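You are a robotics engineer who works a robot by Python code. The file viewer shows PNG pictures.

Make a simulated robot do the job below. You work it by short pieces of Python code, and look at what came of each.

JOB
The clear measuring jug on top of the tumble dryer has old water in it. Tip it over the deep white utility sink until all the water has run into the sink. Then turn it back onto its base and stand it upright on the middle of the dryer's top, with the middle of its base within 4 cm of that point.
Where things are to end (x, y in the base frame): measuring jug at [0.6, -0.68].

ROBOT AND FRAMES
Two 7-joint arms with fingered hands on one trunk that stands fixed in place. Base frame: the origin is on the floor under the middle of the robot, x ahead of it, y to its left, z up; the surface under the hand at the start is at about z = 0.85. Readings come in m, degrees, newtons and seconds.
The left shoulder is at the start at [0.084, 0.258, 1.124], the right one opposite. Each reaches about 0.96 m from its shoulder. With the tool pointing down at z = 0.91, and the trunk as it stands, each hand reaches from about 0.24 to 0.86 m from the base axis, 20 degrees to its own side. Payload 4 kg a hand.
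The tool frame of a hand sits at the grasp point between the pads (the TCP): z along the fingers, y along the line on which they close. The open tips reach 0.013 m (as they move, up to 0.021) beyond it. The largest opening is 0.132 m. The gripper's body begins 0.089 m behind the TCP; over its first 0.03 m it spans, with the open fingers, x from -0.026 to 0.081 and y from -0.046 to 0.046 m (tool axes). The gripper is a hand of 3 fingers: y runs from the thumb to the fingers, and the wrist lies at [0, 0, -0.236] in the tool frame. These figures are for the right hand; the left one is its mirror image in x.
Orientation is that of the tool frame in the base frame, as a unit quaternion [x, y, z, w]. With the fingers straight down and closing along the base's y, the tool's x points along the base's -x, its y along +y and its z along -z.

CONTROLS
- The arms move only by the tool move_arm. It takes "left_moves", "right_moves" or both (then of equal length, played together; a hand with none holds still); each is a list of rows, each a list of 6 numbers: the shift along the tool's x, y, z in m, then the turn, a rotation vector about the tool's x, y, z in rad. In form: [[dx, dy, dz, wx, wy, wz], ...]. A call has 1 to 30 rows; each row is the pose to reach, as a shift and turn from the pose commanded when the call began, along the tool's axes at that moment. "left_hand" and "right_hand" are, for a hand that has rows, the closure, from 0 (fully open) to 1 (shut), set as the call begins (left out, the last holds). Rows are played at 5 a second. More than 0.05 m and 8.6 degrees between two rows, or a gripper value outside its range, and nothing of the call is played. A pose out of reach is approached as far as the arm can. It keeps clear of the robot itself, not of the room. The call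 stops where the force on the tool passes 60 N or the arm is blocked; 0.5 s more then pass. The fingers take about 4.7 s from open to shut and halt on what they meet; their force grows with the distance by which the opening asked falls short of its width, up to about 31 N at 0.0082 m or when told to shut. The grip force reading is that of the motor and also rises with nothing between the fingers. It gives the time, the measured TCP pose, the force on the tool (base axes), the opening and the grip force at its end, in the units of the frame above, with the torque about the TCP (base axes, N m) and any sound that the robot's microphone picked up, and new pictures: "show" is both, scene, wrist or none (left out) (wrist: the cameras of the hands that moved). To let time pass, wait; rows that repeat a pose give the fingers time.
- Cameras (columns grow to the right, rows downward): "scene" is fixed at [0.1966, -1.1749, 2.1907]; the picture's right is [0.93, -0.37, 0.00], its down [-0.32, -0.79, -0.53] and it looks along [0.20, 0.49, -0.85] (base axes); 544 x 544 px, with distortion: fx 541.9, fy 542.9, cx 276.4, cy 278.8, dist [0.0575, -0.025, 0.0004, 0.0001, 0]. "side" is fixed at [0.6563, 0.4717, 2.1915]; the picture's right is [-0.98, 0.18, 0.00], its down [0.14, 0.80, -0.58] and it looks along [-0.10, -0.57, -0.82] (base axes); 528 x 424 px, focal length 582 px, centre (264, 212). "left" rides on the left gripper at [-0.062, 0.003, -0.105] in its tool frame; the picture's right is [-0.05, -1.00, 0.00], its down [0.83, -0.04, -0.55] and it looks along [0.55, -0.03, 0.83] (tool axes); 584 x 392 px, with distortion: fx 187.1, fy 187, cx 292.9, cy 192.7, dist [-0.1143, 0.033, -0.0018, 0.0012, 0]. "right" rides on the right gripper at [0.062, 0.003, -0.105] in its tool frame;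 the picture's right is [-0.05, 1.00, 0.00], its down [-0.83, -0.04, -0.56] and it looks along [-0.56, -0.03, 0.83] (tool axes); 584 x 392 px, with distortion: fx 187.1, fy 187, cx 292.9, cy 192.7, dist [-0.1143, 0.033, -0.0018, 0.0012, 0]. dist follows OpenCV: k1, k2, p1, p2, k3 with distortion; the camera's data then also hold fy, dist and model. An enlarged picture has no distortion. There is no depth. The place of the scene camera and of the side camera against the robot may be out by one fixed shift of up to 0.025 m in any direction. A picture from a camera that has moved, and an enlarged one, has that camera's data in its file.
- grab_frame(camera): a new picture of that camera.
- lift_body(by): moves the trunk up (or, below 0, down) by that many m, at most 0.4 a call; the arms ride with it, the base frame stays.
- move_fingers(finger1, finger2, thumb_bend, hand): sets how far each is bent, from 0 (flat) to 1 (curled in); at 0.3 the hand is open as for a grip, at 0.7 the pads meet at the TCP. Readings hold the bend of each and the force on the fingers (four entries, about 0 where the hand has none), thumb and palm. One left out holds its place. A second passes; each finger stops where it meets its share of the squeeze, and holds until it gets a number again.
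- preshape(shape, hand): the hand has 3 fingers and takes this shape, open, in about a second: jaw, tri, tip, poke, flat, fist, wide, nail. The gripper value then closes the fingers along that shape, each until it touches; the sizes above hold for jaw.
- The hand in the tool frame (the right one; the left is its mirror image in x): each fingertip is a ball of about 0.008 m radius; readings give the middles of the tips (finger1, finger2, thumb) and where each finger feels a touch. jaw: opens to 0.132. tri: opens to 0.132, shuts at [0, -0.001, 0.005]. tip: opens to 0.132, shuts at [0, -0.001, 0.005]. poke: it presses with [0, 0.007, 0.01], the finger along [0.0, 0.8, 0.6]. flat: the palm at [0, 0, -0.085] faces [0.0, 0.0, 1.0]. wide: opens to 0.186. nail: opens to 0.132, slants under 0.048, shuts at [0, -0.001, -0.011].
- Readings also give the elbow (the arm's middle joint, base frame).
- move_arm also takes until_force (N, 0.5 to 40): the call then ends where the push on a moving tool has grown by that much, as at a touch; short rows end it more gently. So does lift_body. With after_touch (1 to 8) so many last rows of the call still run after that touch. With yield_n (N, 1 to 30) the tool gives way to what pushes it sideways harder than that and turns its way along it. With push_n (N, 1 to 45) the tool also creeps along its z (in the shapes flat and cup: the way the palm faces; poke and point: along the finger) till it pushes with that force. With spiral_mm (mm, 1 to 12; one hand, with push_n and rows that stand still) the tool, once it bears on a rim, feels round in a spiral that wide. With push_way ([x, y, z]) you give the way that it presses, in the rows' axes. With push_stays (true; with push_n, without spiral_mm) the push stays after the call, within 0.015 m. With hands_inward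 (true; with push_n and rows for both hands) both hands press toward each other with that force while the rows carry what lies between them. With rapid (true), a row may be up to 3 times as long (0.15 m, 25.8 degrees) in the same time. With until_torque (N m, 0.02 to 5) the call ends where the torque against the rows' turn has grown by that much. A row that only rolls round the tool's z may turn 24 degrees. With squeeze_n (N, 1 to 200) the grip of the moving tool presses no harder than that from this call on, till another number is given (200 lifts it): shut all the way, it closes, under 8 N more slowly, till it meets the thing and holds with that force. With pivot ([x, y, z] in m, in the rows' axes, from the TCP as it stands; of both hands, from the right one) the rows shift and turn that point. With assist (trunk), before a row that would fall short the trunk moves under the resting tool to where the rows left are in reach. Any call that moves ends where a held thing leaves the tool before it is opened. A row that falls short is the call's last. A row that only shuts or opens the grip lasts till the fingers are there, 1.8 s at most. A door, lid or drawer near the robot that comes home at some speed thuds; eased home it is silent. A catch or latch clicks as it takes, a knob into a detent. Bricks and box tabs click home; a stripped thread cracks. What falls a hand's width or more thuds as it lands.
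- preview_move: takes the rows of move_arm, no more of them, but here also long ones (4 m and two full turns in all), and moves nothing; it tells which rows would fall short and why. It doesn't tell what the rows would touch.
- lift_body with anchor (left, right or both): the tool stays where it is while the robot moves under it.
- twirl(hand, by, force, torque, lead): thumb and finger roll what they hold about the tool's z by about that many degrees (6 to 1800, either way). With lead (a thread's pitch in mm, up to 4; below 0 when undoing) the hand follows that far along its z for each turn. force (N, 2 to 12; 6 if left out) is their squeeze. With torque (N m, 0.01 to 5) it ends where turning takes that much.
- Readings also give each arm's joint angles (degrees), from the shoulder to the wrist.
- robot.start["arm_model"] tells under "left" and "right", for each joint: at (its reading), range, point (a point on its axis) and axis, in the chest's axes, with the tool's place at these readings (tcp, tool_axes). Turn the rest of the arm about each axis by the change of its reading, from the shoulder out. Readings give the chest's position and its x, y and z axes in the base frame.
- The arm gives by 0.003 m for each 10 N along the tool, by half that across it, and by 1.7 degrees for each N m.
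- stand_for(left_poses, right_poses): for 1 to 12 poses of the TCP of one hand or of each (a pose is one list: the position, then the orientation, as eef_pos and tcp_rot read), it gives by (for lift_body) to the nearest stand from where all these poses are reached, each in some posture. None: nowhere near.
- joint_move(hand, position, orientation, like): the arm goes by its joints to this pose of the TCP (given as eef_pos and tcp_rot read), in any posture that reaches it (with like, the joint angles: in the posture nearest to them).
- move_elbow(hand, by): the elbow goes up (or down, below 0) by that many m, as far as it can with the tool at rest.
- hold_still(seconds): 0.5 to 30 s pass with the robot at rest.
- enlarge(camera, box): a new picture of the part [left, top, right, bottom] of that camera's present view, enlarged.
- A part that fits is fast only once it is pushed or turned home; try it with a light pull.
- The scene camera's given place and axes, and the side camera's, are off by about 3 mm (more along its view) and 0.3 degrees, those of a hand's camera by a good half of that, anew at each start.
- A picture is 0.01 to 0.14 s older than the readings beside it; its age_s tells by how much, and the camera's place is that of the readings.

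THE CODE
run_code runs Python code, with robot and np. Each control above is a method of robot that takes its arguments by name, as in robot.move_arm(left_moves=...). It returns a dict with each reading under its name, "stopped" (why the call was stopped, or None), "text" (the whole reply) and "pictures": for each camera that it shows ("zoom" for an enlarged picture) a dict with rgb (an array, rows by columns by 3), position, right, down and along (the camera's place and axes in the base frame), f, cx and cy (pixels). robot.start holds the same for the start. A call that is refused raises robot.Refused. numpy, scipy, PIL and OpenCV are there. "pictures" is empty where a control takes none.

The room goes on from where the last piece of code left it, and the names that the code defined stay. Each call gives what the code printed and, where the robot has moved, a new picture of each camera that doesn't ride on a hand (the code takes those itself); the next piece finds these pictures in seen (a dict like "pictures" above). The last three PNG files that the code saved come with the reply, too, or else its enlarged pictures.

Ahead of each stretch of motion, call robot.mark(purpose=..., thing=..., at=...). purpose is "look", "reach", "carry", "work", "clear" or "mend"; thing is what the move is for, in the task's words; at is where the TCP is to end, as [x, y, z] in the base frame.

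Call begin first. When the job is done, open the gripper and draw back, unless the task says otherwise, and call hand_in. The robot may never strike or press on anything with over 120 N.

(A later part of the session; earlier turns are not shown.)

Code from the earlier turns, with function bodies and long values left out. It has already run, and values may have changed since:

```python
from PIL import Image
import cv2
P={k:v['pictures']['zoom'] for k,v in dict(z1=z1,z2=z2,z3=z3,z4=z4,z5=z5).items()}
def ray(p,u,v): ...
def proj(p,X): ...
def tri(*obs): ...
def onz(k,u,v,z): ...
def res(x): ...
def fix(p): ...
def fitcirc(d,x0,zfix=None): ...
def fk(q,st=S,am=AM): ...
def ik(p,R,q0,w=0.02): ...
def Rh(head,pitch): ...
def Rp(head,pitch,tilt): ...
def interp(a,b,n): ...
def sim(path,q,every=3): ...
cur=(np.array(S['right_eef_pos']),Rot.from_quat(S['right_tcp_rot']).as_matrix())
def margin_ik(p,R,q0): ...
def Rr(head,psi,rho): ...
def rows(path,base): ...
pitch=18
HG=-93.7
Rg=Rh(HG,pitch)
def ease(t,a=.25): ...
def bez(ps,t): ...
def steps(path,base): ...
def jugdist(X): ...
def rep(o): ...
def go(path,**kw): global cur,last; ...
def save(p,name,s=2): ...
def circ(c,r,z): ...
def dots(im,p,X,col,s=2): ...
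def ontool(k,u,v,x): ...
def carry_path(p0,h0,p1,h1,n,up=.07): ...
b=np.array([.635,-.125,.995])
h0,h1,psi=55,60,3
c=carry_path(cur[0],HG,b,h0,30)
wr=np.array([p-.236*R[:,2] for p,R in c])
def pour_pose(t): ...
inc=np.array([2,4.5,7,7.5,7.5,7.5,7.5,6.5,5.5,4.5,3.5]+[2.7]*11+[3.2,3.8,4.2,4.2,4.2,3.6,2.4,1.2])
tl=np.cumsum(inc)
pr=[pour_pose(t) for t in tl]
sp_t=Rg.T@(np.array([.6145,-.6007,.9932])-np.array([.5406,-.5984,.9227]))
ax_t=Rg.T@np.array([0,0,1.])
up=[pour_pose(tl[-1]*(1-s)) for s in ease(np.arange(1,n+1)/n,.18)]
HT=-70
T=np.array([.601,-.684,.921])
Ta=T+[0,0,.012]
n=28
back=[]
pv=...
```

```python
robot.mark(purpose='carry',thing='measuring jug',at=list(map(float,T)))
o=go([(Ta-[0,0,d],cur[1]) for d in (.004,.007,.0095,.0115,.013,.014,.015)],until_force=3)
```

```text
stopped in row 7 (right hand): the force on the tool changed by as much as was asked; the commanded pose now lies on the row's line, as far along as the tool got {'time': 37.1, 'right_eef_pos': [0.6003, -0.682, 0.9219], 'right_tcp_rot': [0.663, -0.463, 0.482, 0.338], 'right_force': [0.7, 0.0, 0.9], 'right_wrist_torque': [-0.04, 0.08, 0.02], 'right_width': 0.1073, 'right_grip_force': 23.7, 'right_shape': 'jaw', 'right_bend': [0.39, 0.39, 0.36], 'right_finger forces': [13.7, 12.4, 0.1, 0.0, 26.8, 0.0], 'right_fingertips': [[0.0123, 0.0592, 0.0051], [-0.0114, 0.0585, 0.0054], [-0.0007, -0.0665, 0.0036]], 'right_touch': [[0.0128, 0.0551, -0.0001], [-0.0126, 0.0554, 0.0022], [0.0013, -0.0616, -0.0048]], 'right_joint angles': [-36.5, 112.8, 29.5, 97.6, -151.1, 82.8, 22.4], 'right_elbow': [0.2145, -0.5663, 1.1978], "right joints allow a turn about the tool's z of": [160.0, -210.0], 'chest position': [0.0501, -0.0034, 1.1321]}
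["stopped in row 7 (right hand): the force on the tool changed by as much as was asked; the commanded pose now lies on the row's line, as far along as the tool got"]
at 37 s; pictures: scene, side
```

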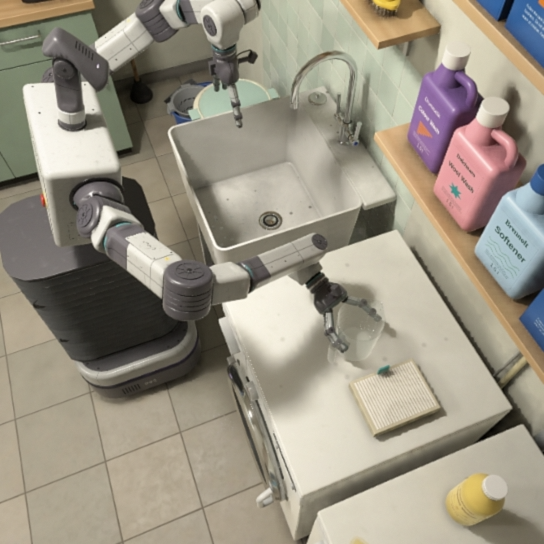

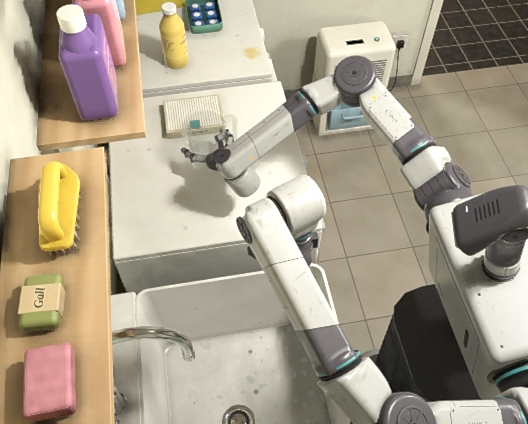

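```python
cur=(Ta-[0,0,.0135],cur[1]);R_=cur[1];p0=cur[0]
end=p0-.15*R_[:,2]+[0,0,.06]
n=14;ret=[]
for t in np.arange(1,n+1)/n:
    ret.append((bez([p0,p0-.07*R_[:,2],p0-.14*R_[:,2],end],float(ease(t,.3)))-.002*R_[:,1]*min(1,t*5),R_))
pv=robot.preview_move(right_moves=rows(ret,cur))['text'];print(steps(ret,cur),pv)
if pv.startswith('every'):
    robot.mark(purpose='clear',thing='measuring jug',at=list(map(float,end)))
    o=go([cur]*3,right_hand=0.03)
    if o['right_width']>.124 and max(o['right_finger forces'])<.6:
        o=go(ret,show='wrist');P['w1']=o['pictures']['right']
        P['a1']=fix(robot.enlarge(camera='scene',box=[295,265,415,385])['pictures']['zoom'])
        for k in ['w1','a1']:
            im=cv2.resize(P[k]['rgb'],None,fx=2,fy=2,interpolation=cv2.INTER_CUBIC).copy()
            dots(im,P[k],circ([.6,-.68],.0596,.9936),(255,0,0));dots(im,P[k],circ([.6,-.68],.0517,.8536),(0,160,0))
            Image.fromarray(im).save(k+'.png')
```

```text
(np.float64(0.02058391657313578), np.float64(0.0)) every row is in reach
right fingertips at the last pose, as now bent (base frame): [[0.499, -0.577, 1.039], [0.498, -0.569, 1.016], [0.616, -0.529, 1.028]]
None {'time': 38.7, 'right_eef_pos': [0.6, -0.6822, 0.9216], 'right_tcp_rot': [0.663, -0.463, 0.483, 0.336], 'right_force': [1.0, 0.1, 0.4], 'right_mean force': [0.18, 0.15, 0.41], 'right_wrist_torque': [0.02, -0.03, 0.0], 'right_width': 0.1281, 'right_grip_force': 0.1, 'right_shape': 'jaw', 'right_bend': [0.31, 0.31, 0.31], 'right_finger forces': [0.1, 0.1, 0.0, 0.0, 0.1, 0.0], 'right_fingertips': [[0.0123, 0.0726, 0.0051], [-0.0122, 0.0724, 0.005], [0.0006, -0.073, 0.0039]], 'right_joint angles': [-36.5, 112.7, 29.5, 97.7, -151.2, 82.8, 22.5], 'right_elbow': [0.2105, -0.5643, 1.1959], "right joints allow a turn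 about the tool's z of": [160.0, -210.0], 'chest position': [0.0501, -0.0036, 1.1321]}
[]
None {'time': 41.8, 'right_eef_pos': [0.5521, -0.5489, 1.0301], 'right_tcp_rot': [0.662, -0.464, 0.483, 0.336], 'right_force': [0.1, 0.7, 0.2], 'right_wrist_torque': [-0.04, 0.01, 0.0], 'right_width': 0.1281, 'right_grip_force': 0.1, 'right_shape': 'jaw', 'right_bend': [0.31, 0.31, 0.31], 'right_finger forces': [0.0, 0.0, 0.0, 0.1, 0.0, 0.0], 'right_fingertips': [[0.0123, 0.0726, 0.0051], [-0.0122, 0.0724, 0.005], [0.0006, -0.073, 0.0039]], 'right_joint angles': [-18.0, 120.2, 26.9, 117.2, -136.9, 101.3, 23.5], 'right_elbow': [0.2007, -0.5444, 1.2684], "right joints allow a turn about the tool's z of": [160.0, -210.0], 'chest position': [0.0504, -0.0018, 1.1325]}
[]
at 42 s; pictures: scene, side, w1.png, a1.png
```

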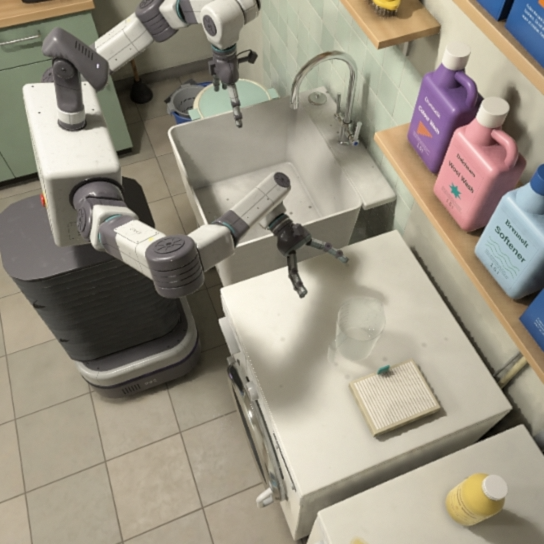

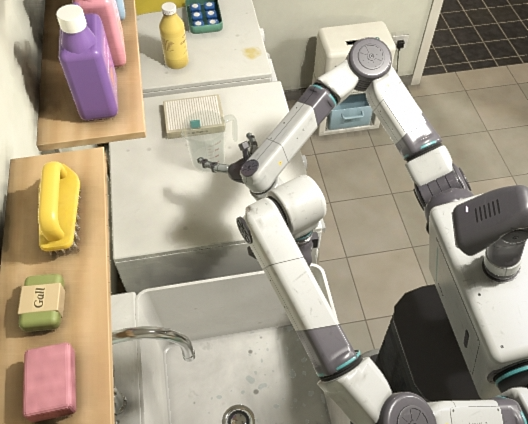

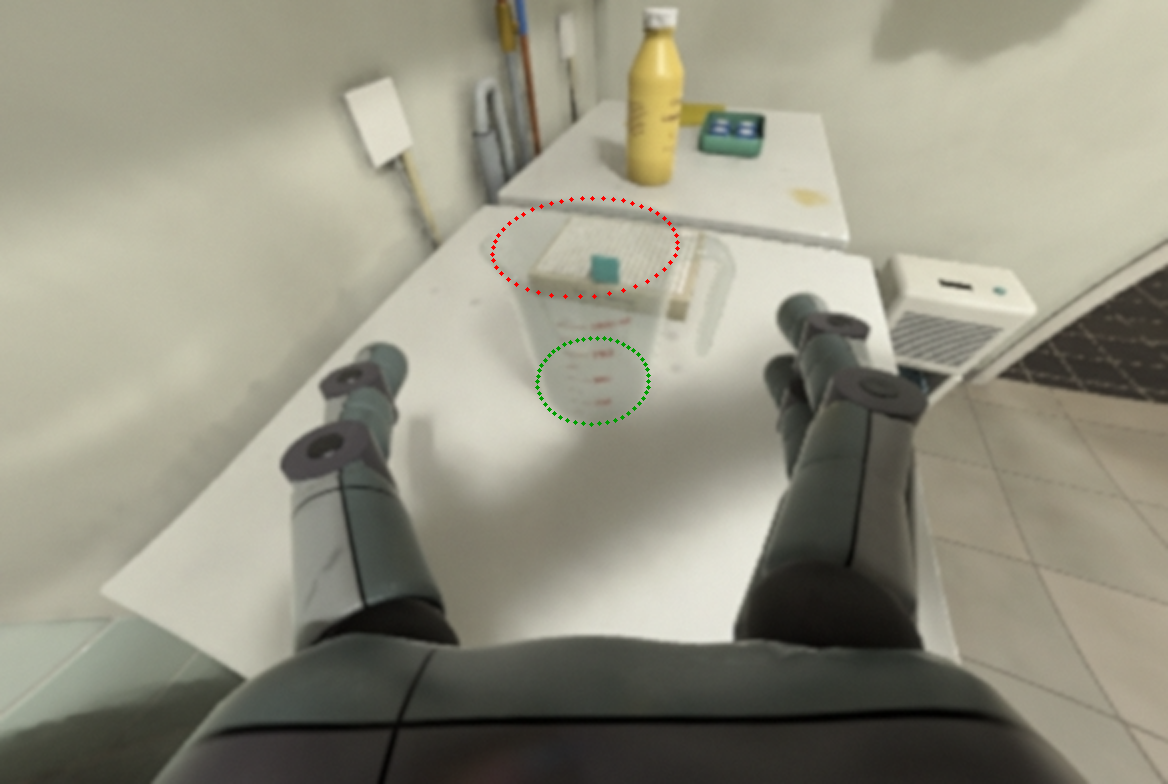

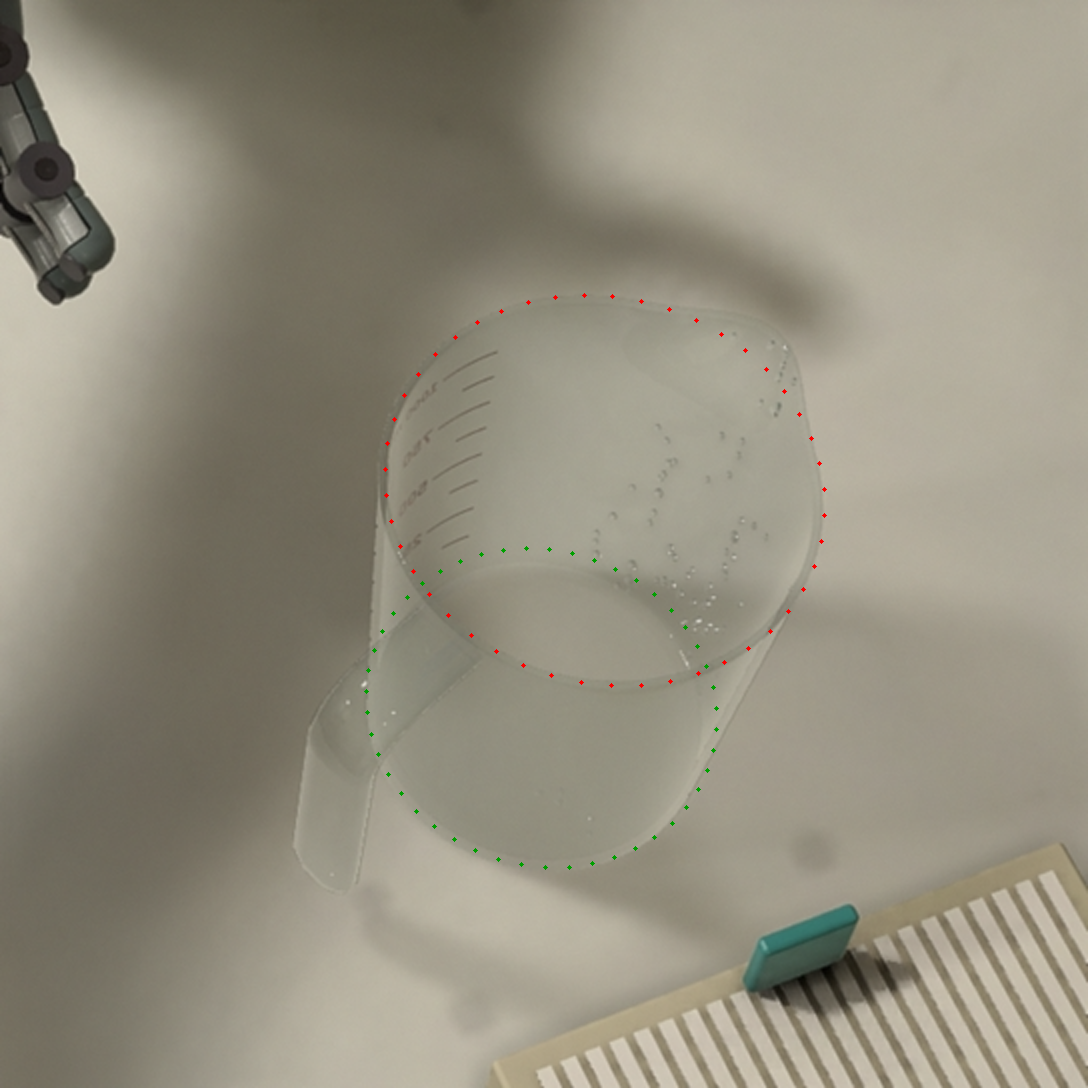

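Request:
hand_in()

```text
Handed in.
```

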